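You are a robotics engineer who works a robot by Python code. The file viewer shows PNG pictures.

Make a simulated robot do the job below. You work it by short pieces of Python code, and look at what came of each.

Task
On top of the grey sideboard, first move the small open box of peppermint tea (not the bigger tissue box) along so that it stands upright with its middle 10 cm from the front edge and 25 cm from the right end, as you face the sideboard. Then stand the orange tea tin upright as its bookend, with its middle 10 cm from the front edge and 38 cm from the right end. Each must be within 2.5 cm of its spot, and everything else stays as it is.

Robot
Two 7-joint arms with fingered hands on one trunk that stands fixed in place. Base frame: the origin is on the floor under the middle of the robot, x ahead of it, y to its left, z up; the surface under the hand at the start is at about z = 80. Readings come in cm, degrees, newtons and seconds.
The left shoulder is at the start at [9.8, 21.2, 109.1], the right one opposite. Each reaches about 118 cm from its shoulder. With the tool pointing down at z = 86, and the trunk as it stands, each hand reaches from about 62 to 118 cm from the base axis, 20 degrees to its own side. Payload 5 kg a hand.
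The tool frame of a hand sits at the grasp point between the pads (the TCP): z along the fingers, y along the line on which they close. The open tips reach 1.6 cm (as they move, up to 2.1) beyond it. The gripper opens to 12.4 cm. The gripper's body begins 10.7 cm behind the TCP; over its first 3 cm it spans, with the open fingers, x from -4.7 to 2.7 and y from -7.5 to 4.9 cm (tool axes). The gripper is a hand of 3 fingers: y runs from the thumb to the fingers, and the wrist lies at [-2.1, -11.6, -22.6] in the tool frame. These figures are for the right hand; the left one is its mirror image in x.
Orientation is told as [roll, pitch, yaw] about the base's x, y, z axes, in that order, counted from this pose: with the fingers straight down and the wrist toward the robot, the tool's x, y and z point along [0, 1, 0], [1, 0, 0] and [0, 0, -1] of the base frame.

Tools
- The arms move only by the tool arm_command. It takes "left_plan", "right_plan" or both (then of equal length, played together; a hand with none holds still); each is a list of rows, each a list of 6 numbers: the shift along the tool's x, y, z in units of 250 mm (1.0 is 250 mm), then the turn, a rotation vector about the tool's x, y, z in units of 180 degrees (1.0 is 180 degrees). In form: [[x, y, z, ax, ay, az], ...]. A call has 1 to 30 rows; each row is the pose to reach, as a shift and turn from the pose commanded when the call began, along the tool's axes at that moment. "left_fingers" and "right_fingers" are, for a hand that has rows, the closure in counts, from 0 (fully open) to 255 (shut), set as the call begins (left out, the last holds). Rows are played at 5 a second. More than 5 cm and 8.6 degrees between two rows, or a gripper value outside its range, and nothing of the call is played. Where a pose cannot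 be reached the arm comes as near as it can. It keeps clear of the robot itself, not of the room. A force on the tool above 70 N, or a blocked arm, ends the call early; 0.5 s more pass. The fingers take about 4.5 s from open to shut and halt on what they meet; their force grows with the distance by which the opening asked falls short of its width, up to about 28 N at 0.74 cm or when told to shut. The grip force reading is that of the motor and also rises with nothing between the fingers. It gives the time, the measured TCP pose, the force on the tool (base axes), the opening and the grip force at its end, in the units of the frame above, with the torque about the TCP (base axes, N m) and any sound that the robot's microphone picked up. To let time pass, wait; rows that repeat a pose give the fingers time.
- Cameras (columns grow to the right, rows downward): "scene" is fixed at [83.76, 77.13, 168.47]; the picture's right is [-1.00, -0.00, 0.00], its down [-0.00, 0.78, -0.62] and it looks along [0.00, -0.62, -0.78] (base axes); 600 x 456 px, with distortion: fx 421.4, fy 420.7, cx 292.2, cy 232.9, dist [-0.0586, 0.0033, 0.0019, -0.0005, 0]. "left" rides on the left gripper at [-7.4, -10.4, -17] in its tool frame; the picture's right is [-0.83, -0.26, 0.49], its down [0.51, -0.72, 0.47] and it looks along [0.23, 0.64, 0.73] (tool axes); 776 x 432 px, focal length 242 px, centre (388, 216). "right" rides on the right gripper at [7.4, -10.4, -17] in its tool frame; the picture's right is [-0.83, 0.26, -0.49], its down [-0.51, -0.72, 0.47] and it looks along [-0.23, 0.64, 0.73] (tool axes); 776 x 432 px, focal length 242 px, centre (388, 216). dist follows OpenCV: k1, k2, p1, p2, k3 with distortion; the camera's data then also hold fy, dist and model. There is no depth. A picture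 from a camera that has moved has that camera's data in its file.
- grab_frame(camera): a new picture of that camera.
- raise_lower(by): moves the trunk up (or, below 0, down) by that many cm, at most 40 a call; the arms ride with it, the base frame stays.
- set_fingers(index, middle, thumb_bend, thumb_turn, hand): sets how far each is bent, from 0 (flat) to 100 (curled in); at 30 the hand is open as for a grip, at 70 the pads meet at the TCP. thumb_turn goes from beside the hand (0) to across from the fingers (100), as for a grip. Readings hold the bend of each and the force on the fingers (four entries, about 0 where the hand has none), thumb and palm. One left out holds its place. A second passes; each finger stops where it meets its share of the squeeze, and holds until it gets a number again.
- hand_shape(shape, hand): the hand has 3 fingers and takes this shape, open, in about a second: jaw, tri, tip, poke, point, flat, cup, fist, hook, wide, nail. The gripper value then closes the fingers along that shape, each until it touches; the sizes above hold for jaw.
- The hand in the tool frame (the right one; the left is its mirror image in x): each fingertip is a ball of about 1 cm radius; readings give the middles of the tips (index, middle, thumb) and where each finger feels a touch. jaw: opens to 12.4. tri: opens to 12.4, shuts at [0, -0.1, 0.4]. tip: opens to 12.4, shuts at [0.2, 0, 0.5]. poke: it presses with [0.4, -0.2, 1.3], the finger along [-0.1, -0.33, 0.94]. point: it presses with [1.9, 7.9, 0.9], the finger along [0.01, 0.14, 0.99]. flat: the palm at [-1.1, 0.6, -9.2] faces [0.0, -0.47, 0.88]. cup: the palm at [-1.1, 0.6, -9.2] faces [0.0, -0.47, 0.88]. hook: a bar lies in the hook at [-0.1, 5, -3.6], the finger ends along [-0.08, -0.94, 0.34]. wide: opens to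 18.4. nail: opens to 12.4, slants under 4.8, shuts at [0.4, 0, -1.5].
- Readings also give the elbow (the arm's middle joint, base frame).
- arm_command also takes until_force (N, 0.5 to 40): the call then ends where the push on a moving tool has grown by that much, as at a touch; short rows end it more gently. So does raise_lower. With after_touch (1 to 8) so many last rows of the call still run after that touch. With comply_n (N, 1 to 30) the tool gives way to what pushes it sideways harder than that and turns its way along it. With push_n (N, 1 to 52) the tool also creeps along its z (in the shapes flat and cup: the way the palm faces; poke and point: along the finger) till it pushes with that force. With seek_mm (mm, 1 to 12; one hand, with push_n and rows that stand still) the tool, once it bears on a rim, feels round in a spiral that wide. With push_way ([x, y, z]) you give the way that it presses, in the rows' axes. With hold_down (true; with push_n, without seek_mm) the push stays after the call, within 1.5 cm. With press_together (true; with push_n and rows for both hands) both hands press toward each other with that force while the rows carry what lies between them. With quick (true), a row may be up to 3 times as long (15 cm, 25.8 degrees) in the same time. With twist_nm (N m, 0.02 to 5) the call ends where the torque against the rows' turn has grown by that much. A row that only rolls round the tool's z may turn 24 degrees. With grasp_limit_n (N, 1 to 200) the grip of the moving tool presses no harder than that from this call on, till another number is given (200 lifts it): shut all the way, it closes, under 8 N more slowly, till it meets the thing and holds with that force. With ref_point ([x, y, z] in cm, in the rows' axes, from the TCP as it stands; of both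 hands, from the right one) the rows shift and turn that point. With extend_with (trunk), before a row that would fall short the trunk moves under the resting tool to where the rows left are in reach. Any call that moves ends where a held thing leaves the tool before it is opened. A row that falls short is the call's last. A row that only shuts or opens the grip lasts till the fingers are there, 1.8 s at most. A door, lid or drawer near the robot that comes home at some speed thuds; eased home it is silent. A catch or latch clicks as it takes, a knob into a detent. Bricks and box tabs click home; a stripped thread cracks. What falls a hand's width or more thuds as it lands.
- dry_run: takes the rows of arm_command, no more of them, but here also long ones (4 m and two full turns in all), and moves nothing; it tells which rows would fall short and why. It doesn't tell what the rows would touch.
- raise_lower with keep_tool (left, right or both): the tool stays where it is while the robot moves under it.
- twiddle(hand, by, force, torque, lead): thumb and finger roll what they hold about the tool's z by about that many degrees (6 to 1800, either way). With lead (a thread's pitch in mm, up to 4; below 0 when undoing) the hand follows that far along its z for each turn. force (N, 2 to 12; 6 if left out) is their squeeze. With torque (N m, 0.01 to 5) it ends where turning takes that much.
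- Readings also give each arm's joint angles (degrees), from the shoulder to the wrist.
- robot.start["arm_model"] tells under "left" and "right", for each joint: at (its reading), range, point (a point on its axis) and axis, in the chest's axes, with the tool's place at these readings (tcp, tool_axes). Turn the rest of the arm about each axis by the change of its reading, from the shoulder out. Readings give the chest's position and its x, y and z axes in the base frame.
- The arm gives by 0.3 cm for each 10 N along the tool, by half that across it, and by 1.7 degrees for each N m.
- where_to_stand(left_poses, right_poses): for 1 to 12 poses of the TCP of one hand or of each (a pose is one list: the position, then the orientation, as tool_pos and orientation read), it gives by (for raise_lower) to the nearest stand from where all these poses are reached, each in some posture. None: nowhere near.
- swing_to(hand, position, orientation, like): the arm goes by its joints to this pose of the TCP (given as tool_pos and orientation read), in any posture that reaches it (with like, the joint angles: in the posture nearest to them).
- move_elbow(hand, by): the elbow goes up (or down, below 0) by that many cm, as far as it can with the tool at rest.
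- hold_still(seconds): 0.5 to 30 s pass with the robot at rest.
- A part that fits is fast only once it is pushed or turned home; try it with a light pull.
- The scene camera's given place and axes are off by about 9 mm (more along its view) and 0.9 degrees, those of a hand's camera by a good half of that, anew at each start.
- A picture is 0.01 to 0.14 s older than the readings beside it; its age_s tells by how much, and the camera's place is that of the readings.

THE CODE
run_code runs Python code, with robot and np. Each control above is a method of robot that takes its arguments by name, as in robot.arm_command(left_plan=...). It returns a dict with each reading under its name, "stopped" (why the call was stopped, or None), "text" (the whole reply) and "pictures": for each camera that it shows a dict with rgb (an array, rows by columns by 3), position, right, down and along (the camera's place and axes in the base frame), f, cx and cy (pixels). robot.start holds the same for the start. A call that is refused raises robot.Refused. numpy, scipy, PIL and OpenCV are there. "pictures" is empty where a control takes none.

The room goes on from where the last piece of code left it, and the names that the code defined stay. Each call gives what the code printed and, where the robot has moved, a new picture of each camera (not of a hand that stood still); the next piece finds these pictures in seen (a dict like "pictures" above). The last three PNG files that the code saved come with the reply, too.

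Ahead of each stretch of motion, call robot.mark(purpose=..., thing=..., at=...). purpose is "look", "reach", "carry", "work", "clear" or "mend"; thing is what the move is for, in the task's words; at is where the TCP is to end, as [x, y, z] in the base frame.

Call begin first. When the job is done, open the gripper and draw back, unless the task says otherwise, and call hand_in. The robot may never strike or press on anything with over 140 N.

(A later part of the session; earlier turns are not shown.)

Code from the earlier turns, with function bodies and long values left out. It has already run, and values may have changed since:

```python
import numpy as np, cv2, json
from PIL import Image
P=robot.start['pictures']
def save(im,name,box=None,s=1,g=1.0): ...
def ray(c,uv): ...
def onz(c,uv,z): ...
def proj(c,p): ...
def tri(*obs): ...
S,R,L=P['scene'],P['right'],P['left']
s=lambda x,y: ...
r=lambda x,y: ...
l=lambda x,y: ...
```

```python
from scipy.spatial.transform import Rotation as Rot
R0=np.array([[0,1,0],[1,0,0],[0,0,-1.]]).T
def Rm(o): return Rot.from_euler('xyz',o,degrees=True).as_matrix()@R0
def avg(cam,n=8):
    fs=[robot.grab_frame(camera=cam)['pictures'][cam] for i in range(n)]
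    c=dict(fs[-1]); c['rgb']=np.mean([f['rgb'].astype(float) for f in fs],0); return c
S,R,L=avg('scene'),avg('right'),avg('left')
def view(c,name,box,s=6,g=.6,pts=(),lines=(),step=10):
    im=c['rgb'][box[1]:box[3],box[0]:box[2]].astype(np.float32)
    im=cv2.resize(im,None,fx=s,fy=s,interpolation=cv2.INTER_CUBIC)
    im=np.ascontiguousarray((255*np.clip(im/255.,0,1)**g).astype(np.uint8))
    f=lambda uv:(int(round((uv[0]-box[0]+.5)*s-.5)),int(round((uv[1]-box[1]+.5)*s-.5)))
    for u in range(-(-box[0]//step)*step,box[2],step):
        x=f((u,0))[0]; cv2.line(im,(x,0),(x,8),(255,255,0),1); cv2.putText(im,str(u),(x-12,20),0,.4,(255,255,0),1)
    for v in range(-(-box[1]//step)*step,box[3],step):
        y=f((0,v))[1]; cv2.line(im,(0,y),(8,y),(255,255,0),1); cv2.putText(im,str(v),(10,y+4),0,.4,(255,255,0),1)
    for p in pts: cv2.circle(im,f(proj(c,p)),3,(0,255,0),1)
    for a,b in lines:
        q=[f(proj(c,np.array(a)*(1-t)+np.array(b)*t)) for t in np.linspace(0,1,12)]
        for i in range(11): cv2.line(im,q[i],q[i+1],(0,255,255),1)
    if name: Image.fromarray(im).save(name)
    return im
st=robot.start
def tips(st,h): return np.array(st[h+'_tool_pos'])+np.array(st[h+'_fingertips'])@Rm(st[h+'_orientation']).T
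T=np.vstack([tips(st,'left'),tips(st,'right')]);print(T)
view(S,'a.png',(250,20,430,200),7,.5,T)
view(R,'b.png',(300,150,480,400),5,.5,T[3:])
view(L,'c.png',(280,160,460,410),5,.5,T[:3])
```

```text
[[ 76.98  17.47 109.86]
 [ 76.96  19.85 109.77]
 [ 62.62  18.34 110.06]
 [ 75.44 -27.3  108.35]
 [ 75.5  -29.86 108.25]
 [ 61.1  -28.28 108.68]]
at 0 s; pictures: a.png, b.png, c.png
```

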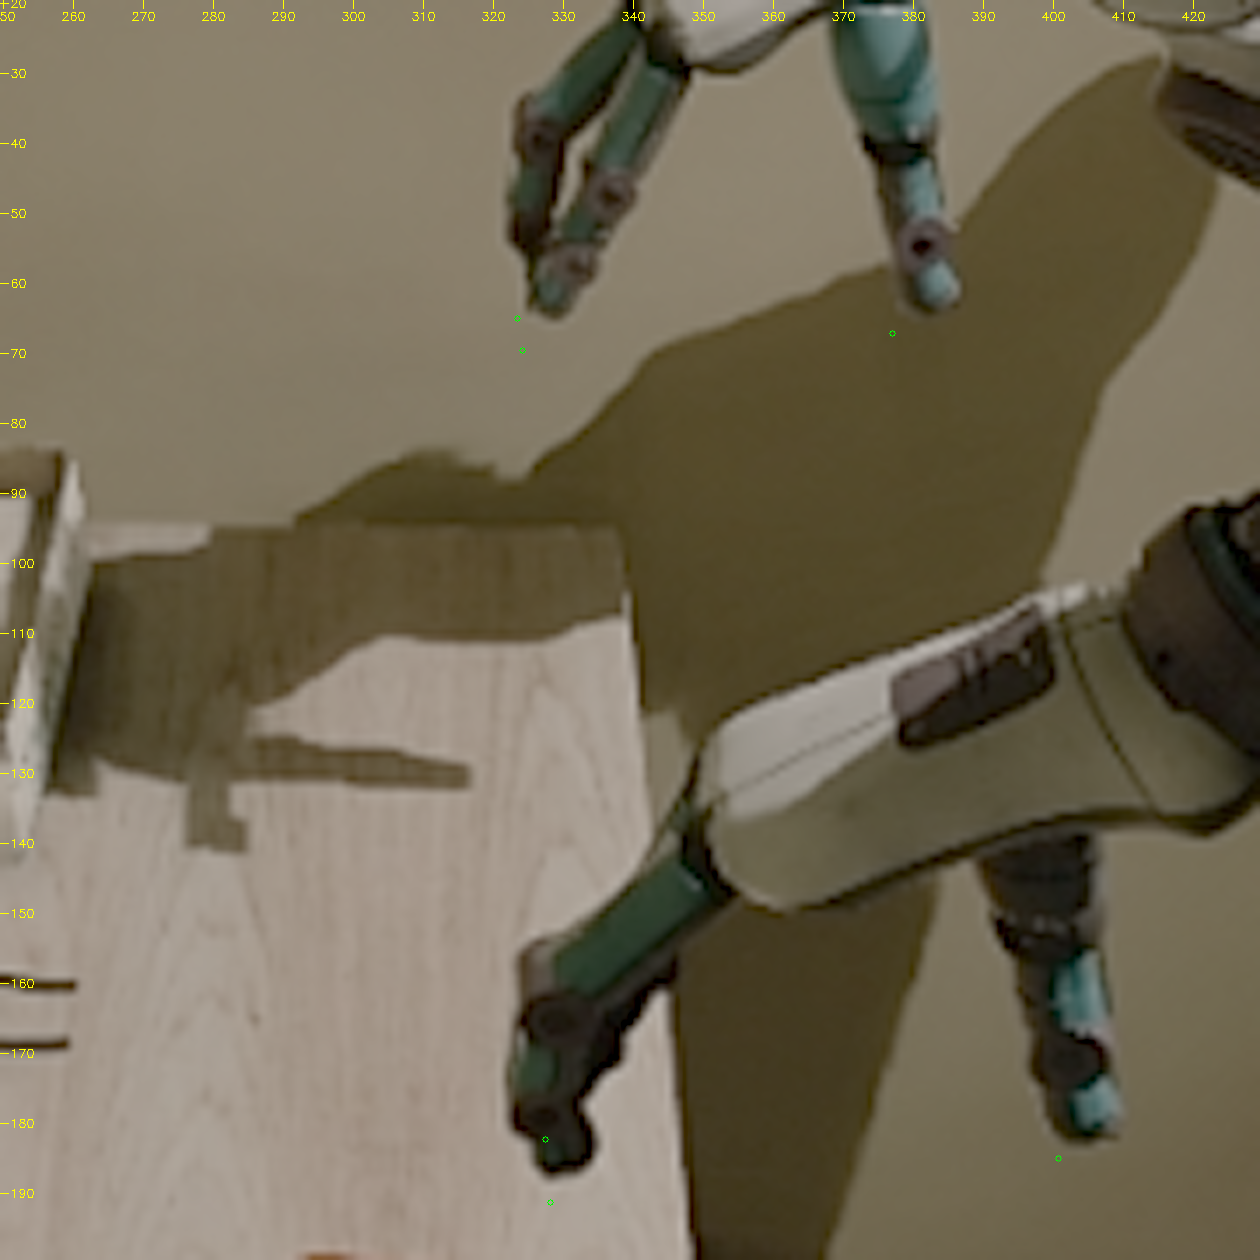

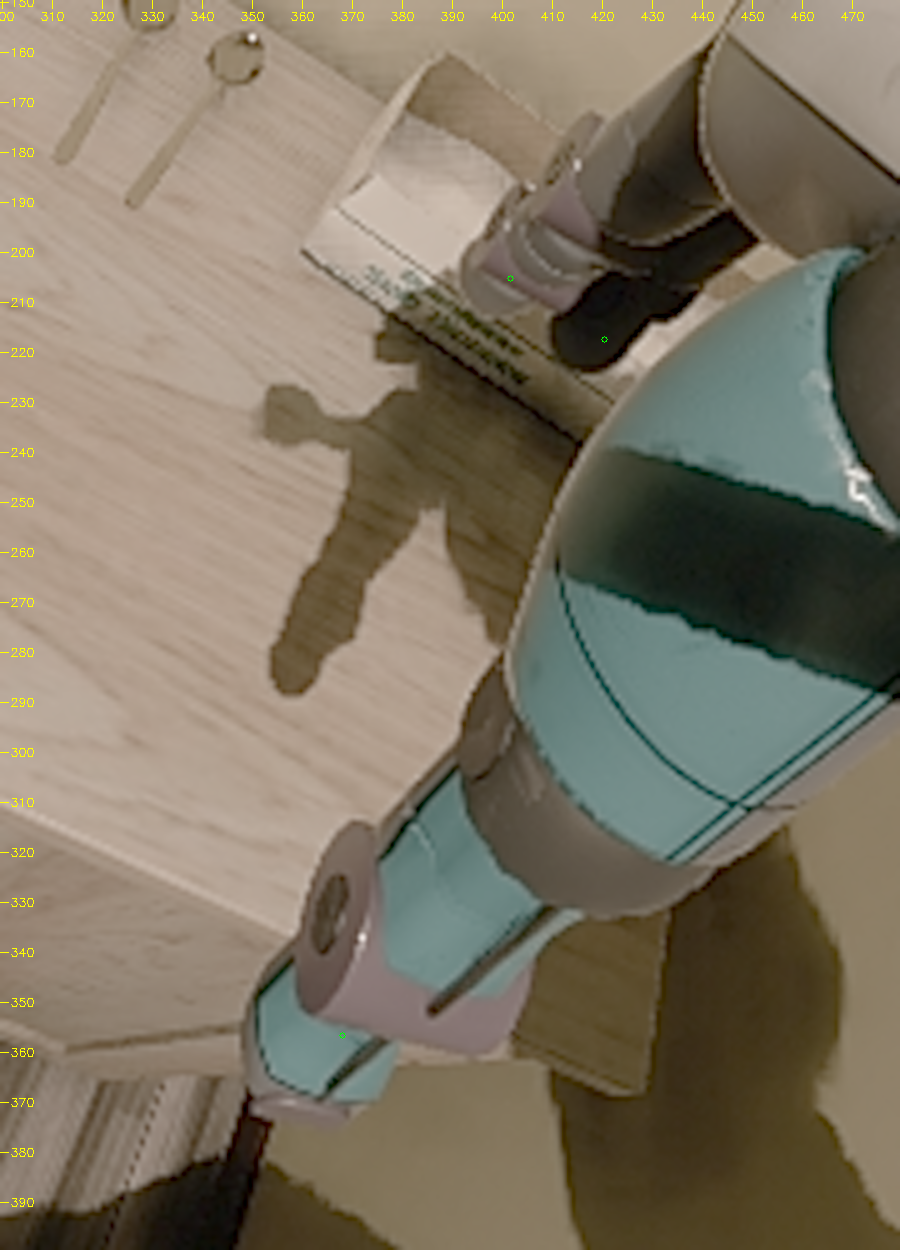

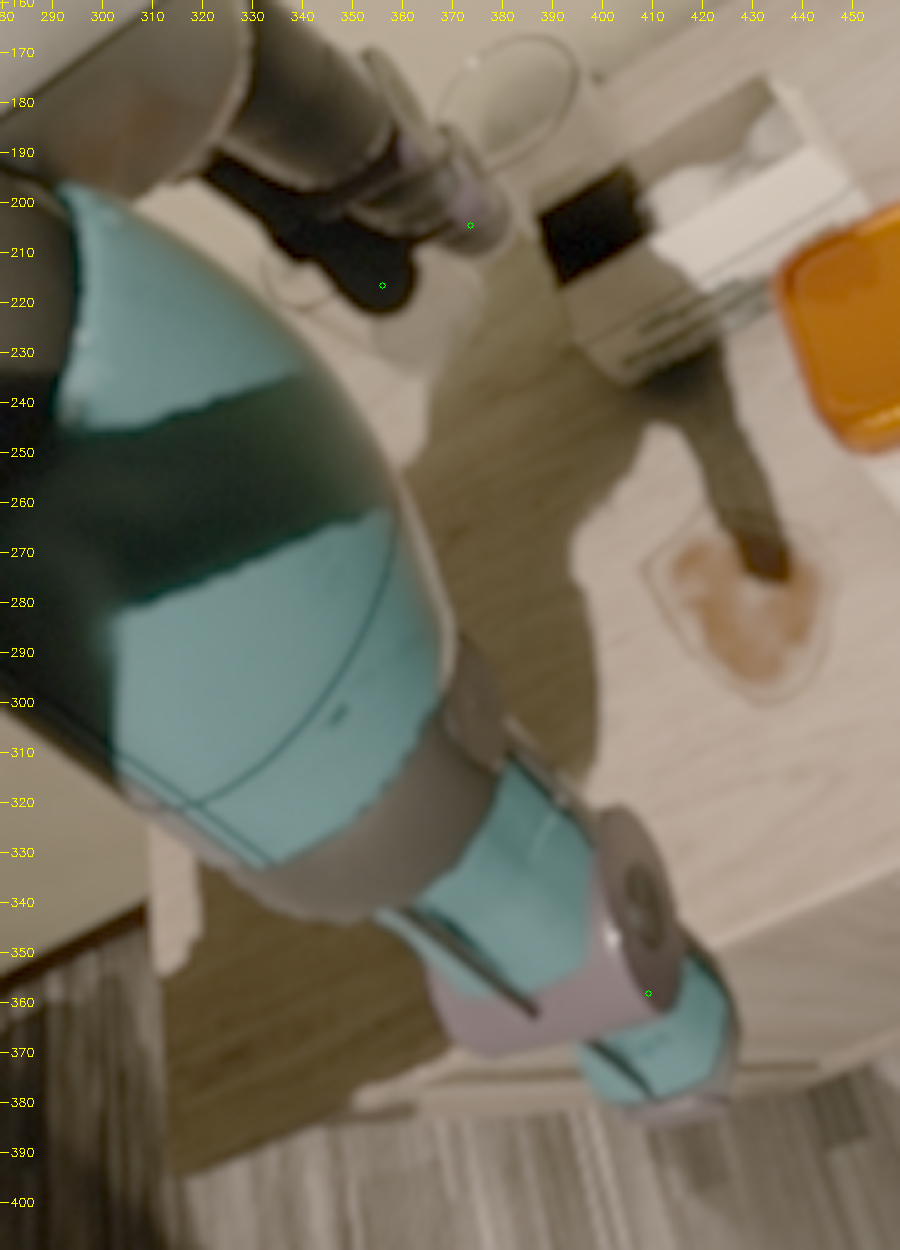

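```python
from scipy.optimize import least_squares
def adj(c,d):
    c=dict(c); M=np.array([c['right'],c['down'],c['along']]).T
    U,_,Vt=np.linalg.svd(M);M=U@Vt
    c['position']=c['position']+M@d[:3]
    M=M@Rot.from_rotvec(np.radians(d[3:6])).as_matrix()
    c['right'],c['down'],c['along']=M.T; return c
cams={'S':(S,0),'R':(R,1),'L':(L,2)}
s=lambda x,y:('S',np.array([140+(x+.5)/4-.5,70+(y+.5)/4-.5]))
r=lambda x,y:('R',np.array([(x+.5)/3-.5,(y+.5)/3-.5]))
l=lambda x,y:('L',np.array([300+(x+.5)/3-.5,(y+.5)/3-.5]))
free=[([('S',(259.3,168.7)),('R',(311.7,182.3)),l(793,401)],0.3),
([('S',(260.3,160.3)),('R',(325.8,191.2)),l(850,369)],0.3),
([s(328,413),r(880,313),l(544,345)],None),
([s(453,291),('R',(359.7,200)),l(937,270)],0),
([s(481,601),r(547,252),l(428,565)],None),
([s(402,602),r(607,220),l(399,526)],None),
([s(469,760),r(316,110),l(276,653)],None),
([s(385,758),r(394,90),l(259,607)],None),
([s(623,884),r(131,259),l(325,819)],0),
([s(682,809),r(165,341),l(402,828)],0),
([('S',(284.7,141.3)),('R',(351,235)),l(1092,329)],0),
([r(448,818),l(1216,765)],None),
([r(50,650),l(842,914)],None),
]
known=[('S',(328.6,61.3),T[3],1.2),('S',(381.8,60.5),T[5],1.2),('S',(404,177.7),T[2],1.2),('S',(330,183),T[1],1.2),
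('R',(399.5,204.5),T[3],2),('R',(418,216.5),T[4],2),('L',(374,203.5),T[0],2),('L',(355.5,215),T[1],2)]
# board: xf, yr, yl, depth, z, yaw
edges=[('S',(338.2,94.7),'fr'),('R',(428.5,369),'fr'),(*s(908,1392),'fl'),('L',(313,395),'fl'),(*s(70,1376),'bl'),('S',(265,94.1),'r'),('R',(433.5,333),'r'),('L',(309.5,330),'l'),
('S',(347,180),'f'),(*r(0,524),'f'),(*r(400,704),'f'),(*r(760,869),'f'),(*r(1075,1010),'f'),(*l(370,1045),'f'),(*l(800,857),'f'),(*l(1420,590),'f'),(*r(642,192),'b'),(*r(1100,492),'b'),(*l(806,202),'b'),(*l(300,530),'b')]
def bl(b,p):
    a=np.radians(b[5]);q=p[:2]-np.array([b[0],0]);return np.array([q[0]*np.cos(a)+q[1]*np.sin(a),-q[0]*np.sin(a)+q[1]*np.cos(a)])
def bw(b,u,v):
    a=np.radians(b[5]);return np.array([b[0]+u*np.cos(a)-v*np.sin(a),u*np.sin(a)+v*np.cos(a),b[4]])
zprior=[80,3]
def res(x):
    D=x[:18].reshape(3,6);b=x[18:24];X=x[24:].reshape(-1,3)
    C={k:adj(c,D[i]) for k,(c,i) in cams.items()}
    o=list(D[0]/[.5,.5,.9,.55,.55,.55])+list(D[1]/[.3,.3,.45,.33,.33,.33])+list(D[2]/[.3,.3,.45,.33,.33,.33])+[(b[4]-zprior[0])/zprior[1]]
    for (obs,h),p in zip(free,X):
        for k,uv in obs:o+=list((proj(C[k],p)-uv)/.6)
        if h is not None:o.append((p[2]-b[4]-h)/.2)
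    for k,uv,p,sg in known:o+=list((proj(C[k],p)-uv)/sg)
    for k,uv,e in edges:
        q=bl(b,onz(C[k],uv,b[4]))
        for ch in e:o.append({'f':q[0],'b':q[0]-b[3],'r':q[1]-b[1],'l':q[1]-b[2]}[ch]/.2)
    return np.array(o)
def solve():
    global D,B,X,C,sol
    x0=np.r_[np.zeros(18),[68.7,-54,54,42,81,0],np.concatenate([tri(*[(cams[k][0],np.array(uv)) for k,uv in o])[0] for o,h in free])]
    sol=least_squares(res,x0,loss='soft_l1',f_scale=1.5)
    D=sol.x[:18].reshape(3,6);B=sol.x[18:24];X=sol.x[24:].reshape(-1,3)
    C={k:adj(c,D[i]) for k,(c,i) in cams.items()}
    print(D,B,np.sqrt(np.diag(np.linalg.inv(sol.jac.T@sol.jac)))[18:24],X,sol.fun.round(1),sep='\n')
solve()
def ortho(c,z,xr=(62,115),yr=(-62,60),s=10,g=.6):
    xs=np.arange(xr[1],xr[0],-1/s);ys=np.arange(yr[1],yr[0],-1/s)
    Y,Xx=np.meshgrid(ys,xs);Q=np.stack([Xx,Y,np.full_like(Y,z)],-1)-c['position']
    a=Q@c['along'];x=Q@c['right']/a;y=Q@c['down']/a
    if 'dist' in c:
        k1,k2,p1,p2,k3=c['dist'];r2=x*x+y*y;k=1+k1*r2+k2*r2*r2
        x,y=x*k+2*p1*x*y+p2*(r2+2*x*x),y*k+p1*(r2+2*y*y)+2*p2*x*y
    im=cv2.remap(c['rgb'].astype(np.float32),(c['cx']+c['f']*x).astype(np.float32),(c['cy']+c.get('fy',c['f'])*y).astype(np.float32),cv2.INTER_CUBIC)
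    im=np.ascontiguousarray((255*np.clip(im/255,0,1)**g).astype(np.uint8))
    for xx in range(-(-xr[0]//10)*10,xr[1],10):
        for yy in range(-(-yr[0]//10)*10,yr[1],10):
            p=(int((yr[1]-yy)*s),int((xr[1]-xx)*s));cv2.drawMarker(im,p,(0,255,0),0,8,1);cv2.putText(im,f'{xx},{yy}',(p[0]+3,p[1]-3),0,.33,(255,255,0),1)
    return im
Image.fromarray(np.vstack([ortho(C[k],B[4]) for k in 'SRL'])).save('a.png')
```

```text
[[ 0.07  0.66  0.77 -0.52 -0.32 -0.34]
 [ 0.3  -0.09  0.3  -0.15  0.1   0.15]
 [ 0.11  0.29  0.35  0.05 -0.35  0.34]]
[ 68.93 -54.36  55.01  41.6   80.28  -0.24]
[0.17 0.4  0.37 0.3  0.3  0.2 ]
[[ 94.34 -15.65  80.45]
 [ 94.18 -19.35  80.48]
 [103.28  -4.22  89.22]
 [ 97.28 -27.56  80.56]
 [ 92.49  10.7   87.93]
 [ 97.32  10.88  87.92]
 [ 92.5   22.79  88.13]
 [ 97.15  22.81  88.21]
 [ 83.55  26.21  80.2 ]
 [ 80.1   21.14  80.45]
 [ 87.66 -28.72  80.09]
 [ 64.06  -8.2   89.78]
 [ 64.1    4.56  89.43]]
[ 0.1  1.3  0.9 -0.9 -0.6 -0.6  1.  -0.3  0.7 -0.4  0.3  0.4  0.4  1.
  0.8  0.2 -1.1  1.   0.1  1.5 -1.   0.1  0.7 -1.6 -0.5 -0.7  1.9 -1.
  0.3  0.8 -1.8 -0.4 -0.5  0.9  0.7  0.5  0.1 -0.5 -0.4  0.4 -0.6  2.2
  1.1 -1.1  1.1  1.4 -0.4 -0.5 -0.6  1.  -0.6 -0.5 -0.3 -0.2 -1.1  1.7
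 -0.7 -2.  -0.8 -0.  -0.3 -0.2  1.   0.1  0.2  0.3  0.6 -1.   0.8  0.8
 -0.   0.1 -0.5  0.2  0.2 -1.5 -0.4 -0.9  0.7 -0.7  0.9  0.4 -1.6  0.8
 -1.9 -0.5 -1.1 -1.9  1.3  0.3 -1.   0.6 -1.8  0.4  1.7  0.6 -1.9  0.6
  5.3 -0.9  0.5 -0.7 -0.7  0.2  0.2  0.6  0.7 -0.5  0.3 -0.2  0.5 -0.1
 -0.8  0.3 -0.3 -0.  -0.4  0.9  0.3  0.7 -0.1 -0.3 -0.1  0.5 -0.2 -0.2
  0.3  0.4 -1.   0.6  1.   0.7  1.3 -1.3 -1.4 -2.2 -0.9 -1.1  0.1  1.3]
at 0 s; pictures: a.png
```

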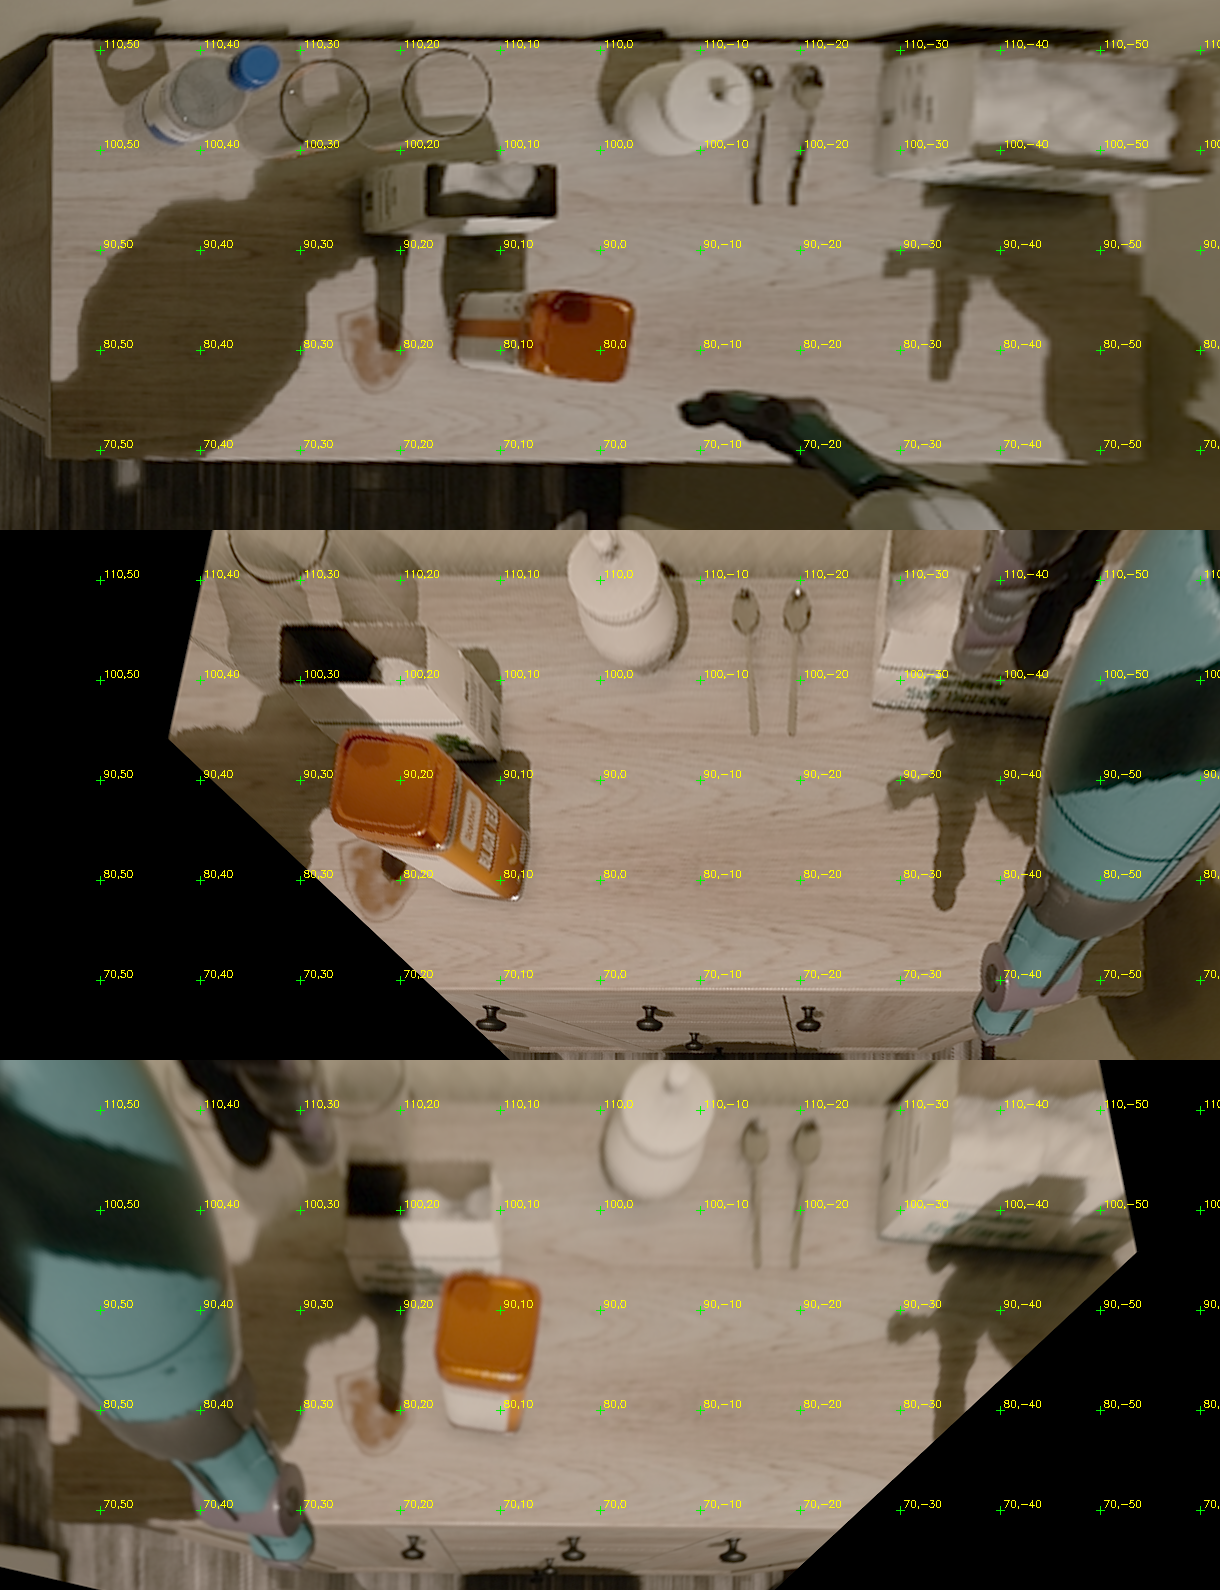

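```python
free[-2:]=[([r(448,818),l(842,914)],None),([r(50,650),l(541,1038)],None),([r(772,953),l(1216,765)],None)]
zprior=[80,1]
solve()
Image.fromarray(np.vstack([np.hstack([ortho(C[k],z,(73,110),(2,38),13) for k in 'SRL']) for z in (B[4],88,91)])).save('a.png')
print(bw(B,10,B[1]+25),bw(B,10,B[1]+38))
```

```text
[[ 0.2   0.76  0.65 -0.51 -0.38 -0.52]
 [ 0.06  0.06 -0.13 -0.04  0.42  0.1 ]
 [ 0.02 -0.    0.65 -0.35 -0.27  0.12]]
[ 68.88 -54.66  55.02  41.8   80.11  -0.11]
[0.16 0.38 0.35 0.28 0.28 0.19]
[[ 94.53 -15.57  80.28]
 [ 94.41 -19.3   80.29]
 [103.39  -4.03  89.14]
 [ 97.54 -27.45  80.38]
 [ 92.44  10.84  87.94]
 [ 97.29  11.04  87.91]
 [ 92.4   22.92  88.13]
 [ 97.06  22.96  88.19]
 [ 83.44  26.3   80.14]
 [ 80.    21.22  80.43]
 [ 88.01 -28.67  79.95]
 [ 67.61   0.12  66.11]
 [ 67.71  21.29  65.38]
 [ 67.53 -20.84  66.05]]
[ 0.4  1.5  0.7 -0.9 -0.7 -0.9  0.2  0.2 -0.3 -0.1  1.3  0.3  0.1 -0.
  1.5 -1.1 -0.8  0.4  0.1  0.9 -0.5  0.1  0.  -0.5 -0.3 -0.6  1.1 -0.5
  0.3  0.  -0.6 -0.2 -0.6  0.6  1.1  0.2  0.  -0.1 -0.8 -0.3  0.   1.2
  0.1  0.   1.5  1.3 -0.2 -0.6 -0.2  0.6 -0.6 -0.1 -0.1 -0.1 -0.9  1.5
 -0.8 -1.8 -0.4 -0.1  0.1 -0.4  0.5  0.7  0.5  0.3  0.9 -1.   0.3  1.1
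  0.3  0.2 -0.   0.1 -0.1 -0.4  0.1 -0.5  0.7 -0.1  0.4  0.3 -0.1  1.6
 -3.2 -0.1 -1.  -4.3  2.   0.4 -0.8  0.1 -0.3  0.1  0.3  0.1 -0.1  0.1
  0.2 -0.5  1.3 -0.3 -1.1 -0.5  0.5 -0.3 -0.6  0.   0.2  0.5  0.4 -0.2
 -0.  -0.1  0.   0.1 -0.3  0.3  0.2  0.3 -0.3 -0.3  0.1  0.6  0.1  0.1
 -0.3 -0.2  0.2  0.3 -0.1  0.  -0.9  0.2  0.4 -0.1  0.3 -0.4  0.  -0.3
 -0.5 -0.3  0.5  0.4]
[ 78.82 -29.68  80.11] [ 78.85 -16.68  80.11]
at 0 s; pictures: a.png
```

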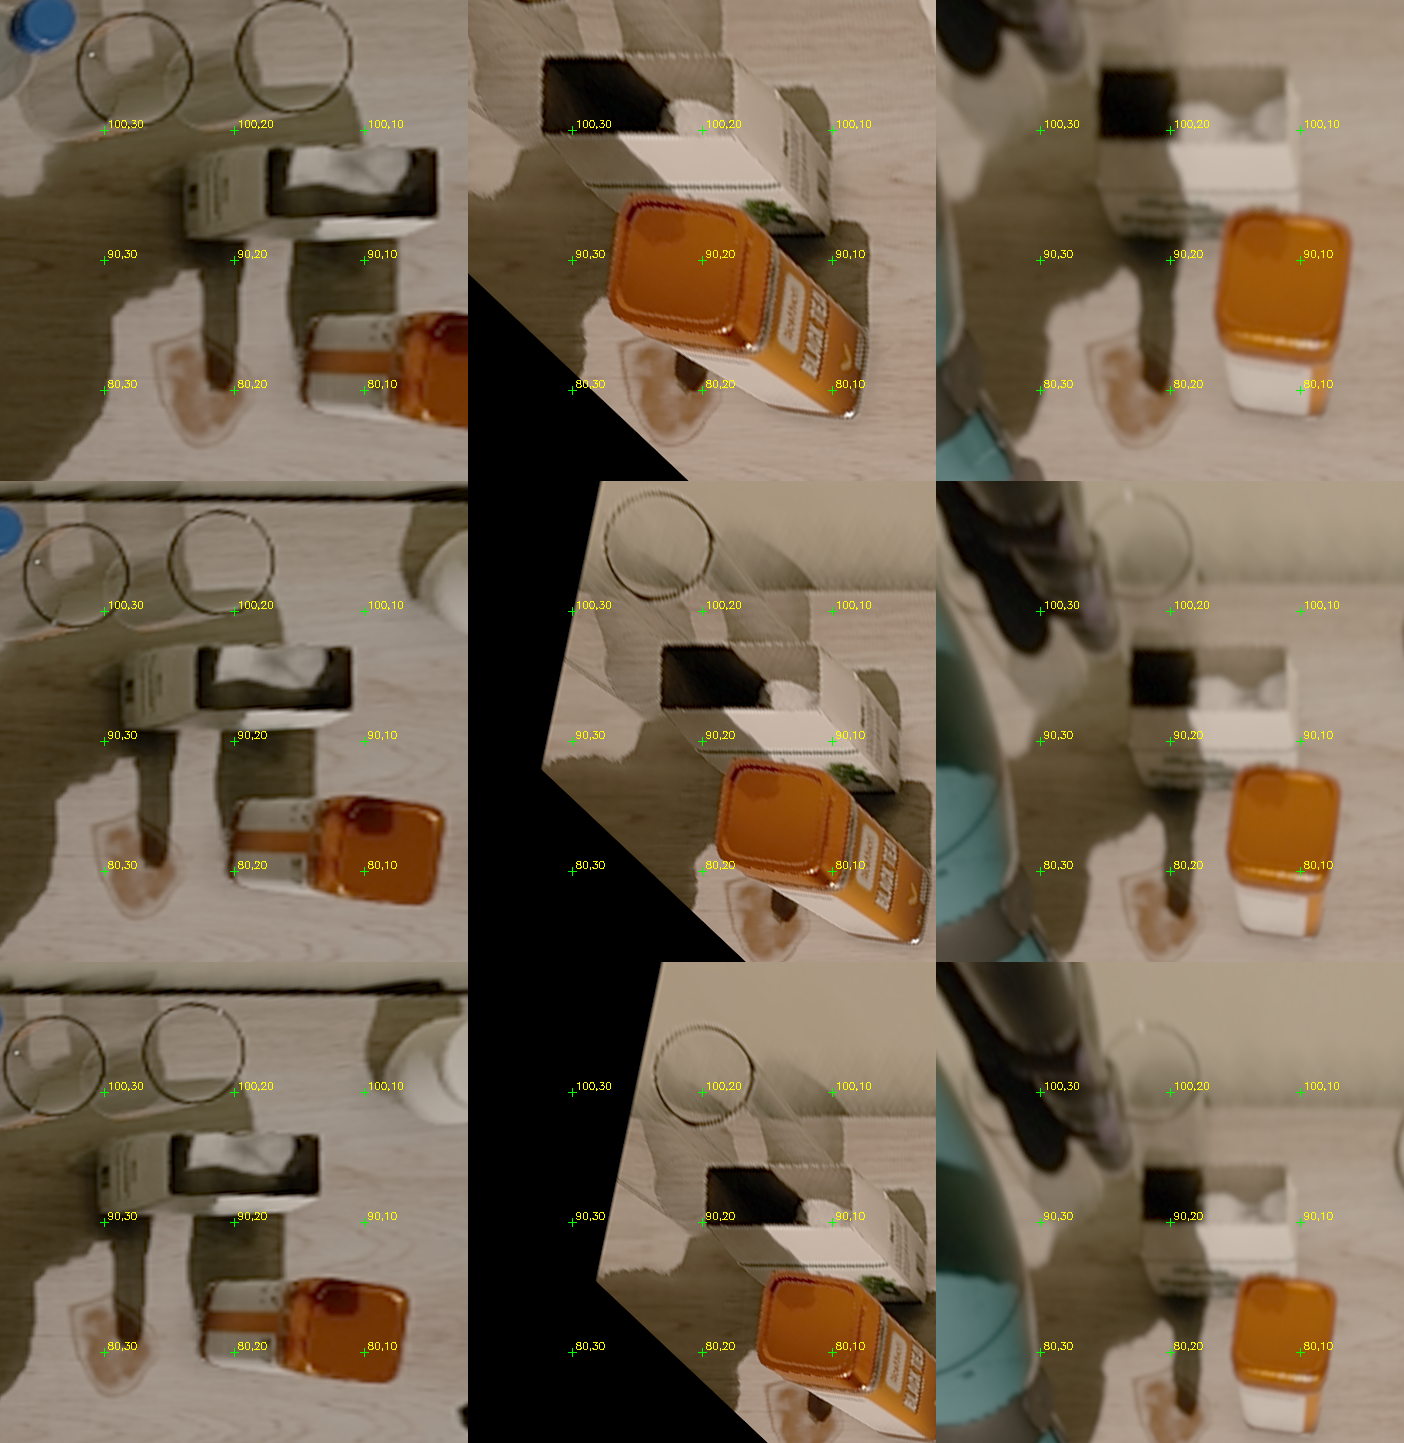

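```python
from scipy.interpolate import make_interp_spline, BSpline
from scipy.spatial.transform import Slerp
cmd={h:[np.array(st[h+'_tool_pos']),Rm(st[h+'_orientation'])] for h in('left','right')}
def rows_of(h,poses):
    p0,M0=cmd[h]
    return [list(map(float,np.r_[M0.T@(p-p0)/25,Rot.from_matrix(M0.T@M).as_rotvec()/np.pi])) for p,M in poses]
def path(h,ctrl,ori=None,n=None,vmax=4.0,turn=(0,1)):
    p0,M0=cmd[h];Pn=np.array([p0]+[np.array(c,float) for c in ctrl]);k=min(2,len(Pn)-1)
    kn=np.r_[[0]*k,np.linspace(0,1,len(Pn)-k+1),[1]*k]
    Q=BSpline(kn,Pn,k)(np.linspace(0,1,600));sl=np.r_[0,np.cumsum(np.linalg.norm(np.diff(Q,axis=0),axis=1))]
    if n is None:n=max(3,int(np.ceil(sl[-1]/vmax*1.35)))
    t=np.linspace(0,1,1001);v=np.clip(np.minimum(t,1-t)/.25,0,1);u=np.cumsum(v);u/=u[-1]
    u=np.interp(np.arange(1,n+1)/n,t,u)
    M1=M0 if ori is None else Rm(ori);sp=Slerp([0,1],Rot.from_matrix([M0,M1]))
    return [(np.array([np.interp(a*sl[-1],sl,Q[:,i]) for i in range(3)]),sp(np.clip((a-turn[0])/(turn[1]-turn[0]),0,1)).as_matrix()) for a in u]
def show(o,h='right'):
    print('stopped',o['stopped'],'t',o['time'],{k:v for k,v in o.items() if k.startswith(h) or 'sound' in k})
def go(right=None,left=None,**kw):
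    global last
    for h,p in(('right',right),('left',left)):
        if p:kw[h+'_plan']=rows_of(h,p)
    o=robot.arm_command(**kw);last=o
    for h,p in(('right',right),('left',left)):
        if p:cmd[h]=[p[-1][0].copy(),p[-1][1].copy()] if not o['stopped'] else [np.array(o[h+'_tool_pos']),Rm(o[h+'_orientation'])]
    print(o['text']);return o
print('right wall',onz(C['S'],(400,213),0),' left floor things',onz(C['L'],(280,420),0),onz(C['L'],(240,376),0))
for uv in [(887,667),(866,530),(1015,470),(1020,590)]:
    o,d=ray(C['R'],(40+uv[0]/6-.4,10+uv[1]/6-.4));print(o+d*(10.15-o[1])/d[1])
Z=Rm([0,0,0])
print(robot.dry_run(right_plan=rows_of('right',[(np.array(p),Z) for p in [(78,-15,104),(94.8,15.9,96),(94.8,15.9,83.4),(94.8,15.9,92),(92,-10,92),(78.8,-30.7,83.4),(81.5,11,99),(81.5,11,88)]]),left_plan=rows_of('left',[(np.array((63,41,111)),Z)]*8))['text'])
view(L,'a.png',(100,280,400,432),4,.45,step=20);
```

```text
right wall [ 28.68 -68.28   0.  ]  left floor things [ 79.67 156.32   0.  ] [114.22 196.97   0.  ]
[91.72 10.15 80.42]
[91.69 10.15 85.88]
[97.77 10.15 85.26]
[97.71 10.15 80.32]
every row is in reach
left fingertips at the last pose, as now bent (base frame): [[70.1, 40.1, 110.6], [70.1, 42.6, 110.5], [55.8, 40.9, 110.8]]
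right fingertips at the last pose, as now bent (base frame): [[88.5, 12.0, 87.7], [88.6, 9.5, 87.6], [74.2, 11.1, 87.9]]
at 0 s; pictures: scene, a.png
```

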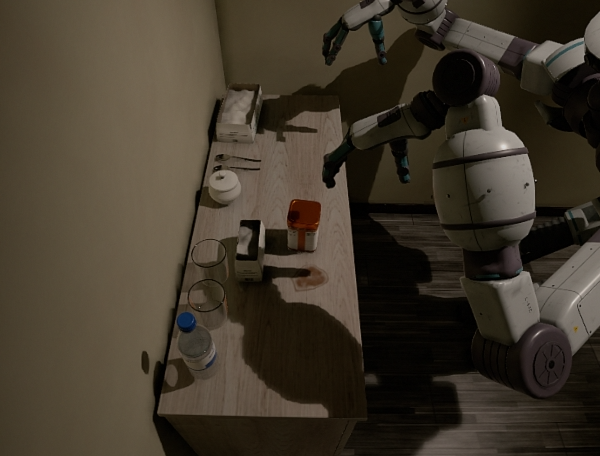

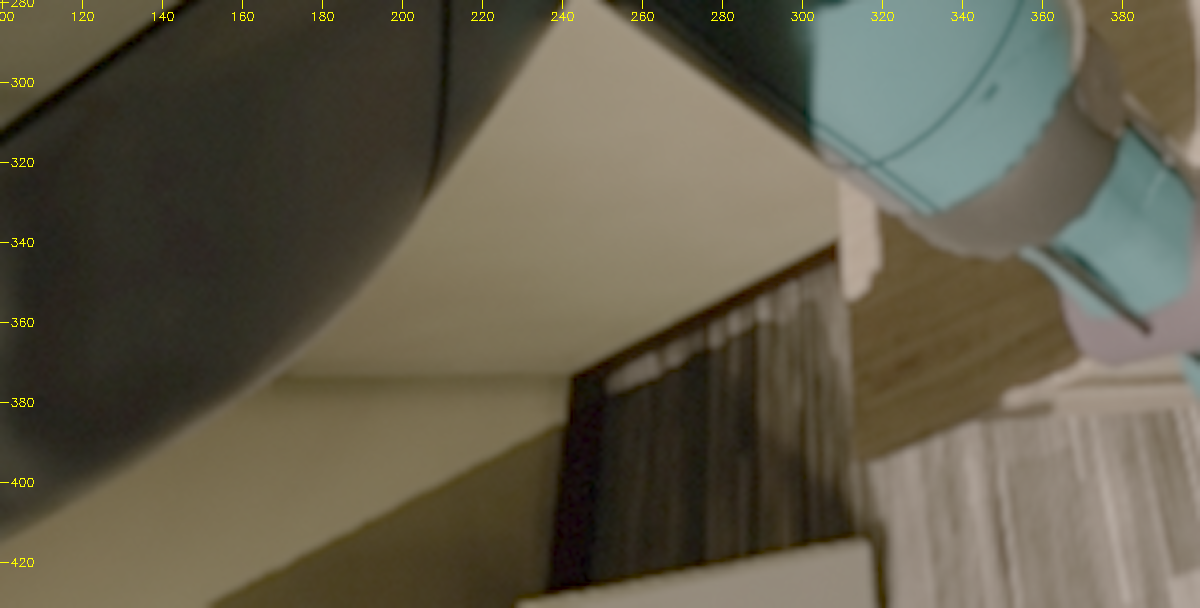

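```python
robot.mark(purpose='reach',thing='small open box of peppermint tea',at=[94.7,15.9,83.5])
pr=path('right',[(88,-12,106),(94.7,15.9,102),(94.7,15.9,94.5)],[0,0,0],vmax=4.0)
n=len(pr)
pl=path('left',[(63,41,111)],[0,0,0],n=12);pl=pl+[pl[-1]]*(n-12)
print(n,np.array([p for p,M in pr]))
o=go(right=pr,left=pl,right_fingers=68)
```

```text
20 [[ 68.61 -28.01 108.73]
 [ 69.5  -27.27 108.6 ]
 [ 70.95 -26.02 108.39]
 [ 72.96 -24.24 108.09]
 [ 75.48 -21.89 107.7 ]
 [ 78.19 -19.2  107.26]
 [ 80.78 -16.39 106.8 ]
 [ 83.23 -13.46 106.33]
 [ 85.5  -10.4  105.85]
 [ 87.55  -7.18 105.35]
 [ 89.32  -3.81 104.84]
 [ 90.72  -0.27 104.32]
 [ 91.7    3.41 103.77]
 [ 92.58   7.06 102.95]
 [ 93.42  10.58 101.67]
 [ 94.11  13.42  99.84]
 [ 94.51  15.09  97.8 ]
 [ 94.66  15.75  96.01]
 [ 94.7   15.89  94.88]
 [ 94.7   15.9   94.5 ]]
time: 4.5
left_tool_pos: [63.2, 40.8, 110.97]
left_orientation: [-0.1, 0.0, -0.1]
left_force: [-0.3, -0.2, 1.0]
left_torque: [0.03, 0.02, 0.0]
left_grip_width: 12.35
left_finger_force: 0.0
left_shape: jaw
left_bend: [30.0, 30.0, 30.0, 97.0]
left_finger forces: [0.0, 0.1, 0.0, 0.0, 0.1, 0.0]
left_fingertips: [[-0.84, 7.14, 0.38], [1.54, 7.12, 0.47], [0.01, -7.22, 0.18]]
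left_joint angles: [113.5, 76.2, -41.9, 118.8, 80.6, -94.6, 37.6]
left_elbow: [24.01, 67.0, 109.01]
right_tool_pos: [94.59, 16.02, 94.56]
right_orientation: [0.0, 0.0, 0.0]
right_force: [1.0, 0.0, 0.5]
right_torque: [0.01, 0.02, 0.01]
right_grip_width: 9.24
right_finger_force: 0.1
right_shape: jaw
right_bend: [40.0, 41.0, 40.0, 99.0]
right_finger forces: [0.0, 0.1, 0.0, 0.0, 0.0, 0.1]
right_fingertips: [[0.81, 5.43, 0.5], [-1.51, 5.48, 0.51], [0.05, -5.6, 0.38]]
right_joint angles: [119.4, 3.0, -67.4, 64.7, -136.8, 85.9, -125.6]
right_elbow: [57.55, -20.58, 105.11]
left joints allow a turn about the tool's z of: [140.0, -60.0]
right joints allow a turn about the tool's z of: [60.0, -40.0]
trunk travel left (down, up): [-28.0, 28.3]
chest position: [8.09, -0.07, 110.34]
chest axes: [[0.8101, 0.0001, -0.5863], [-0.0001, 1.0, 0.0001], [0.5863, 0.0, 0.8101]]
at 4 s; pictures: scene, right, left
```

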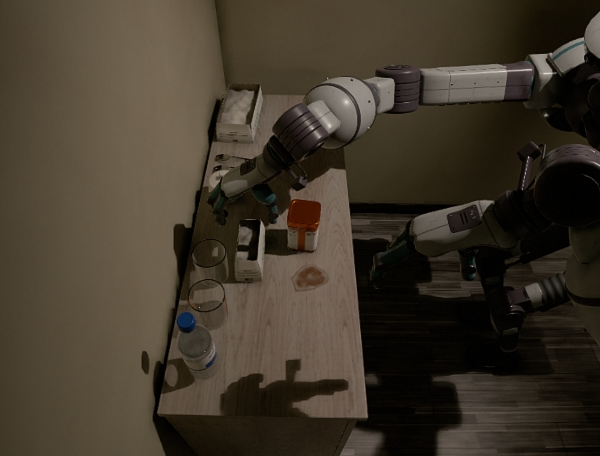

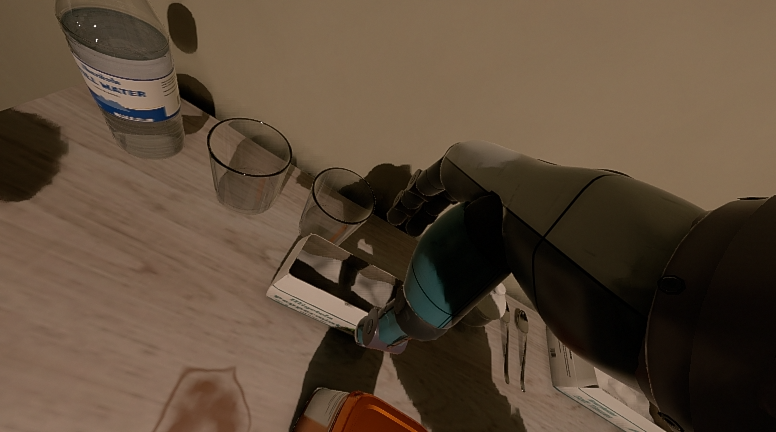

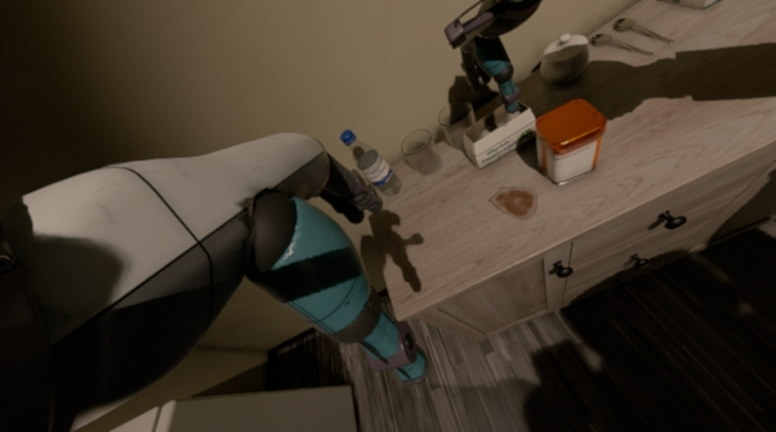

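```python
S1,R1,L1=adj(avg('scene'),D[0]),adj(avg('right'),D[1]),adj(avg('left'),D[2])
def boxl(c,sx,sy,z0,z1,yaw=0):
    a=np.radians(yaw);M=np.array([[np.cos(a),-np.sin(a)],[np.sin(a),np.cos(a)]])
    q=[np.array(c)+M@np.array([i*sx/2,j*sy/2]) for i,j in((-1,-1),(-1,1),(1,1),(1,-1))]
    return [((*q[i],z),(*q[(i+1)%4],z)) for i in range(4) for z in(z0,z1)]+[((*p,z0),(*p,z1)) for p in q]
gl=[(103.6+3.95*np.cos(a),21.9+3.95*np.sin(a),89.3) for a in np.linspace(0,6.28,16)]
ln=boxl((94.75,16.9),6.2,13.5,80.1,85.6)+boxl((94.8,16.9),4.8,12,88,88)+boxl((81.5,11.1),7.4,7.4,80.1,91.4,-8)
T1=tips(last,'right')
view(S1,'a.png',(180,150,340,310),7,.45,list(T1)+gl,ln)
view(R1,'b.png',(250,140,480,432),4,.45,list(T1)+gl,ln)
view(L1,'c.png',(420,20,620,200),6,.5,list(T1)+gl,ln);
```

```text
at 4 s; pictures: a.png, b.png, c.png
```

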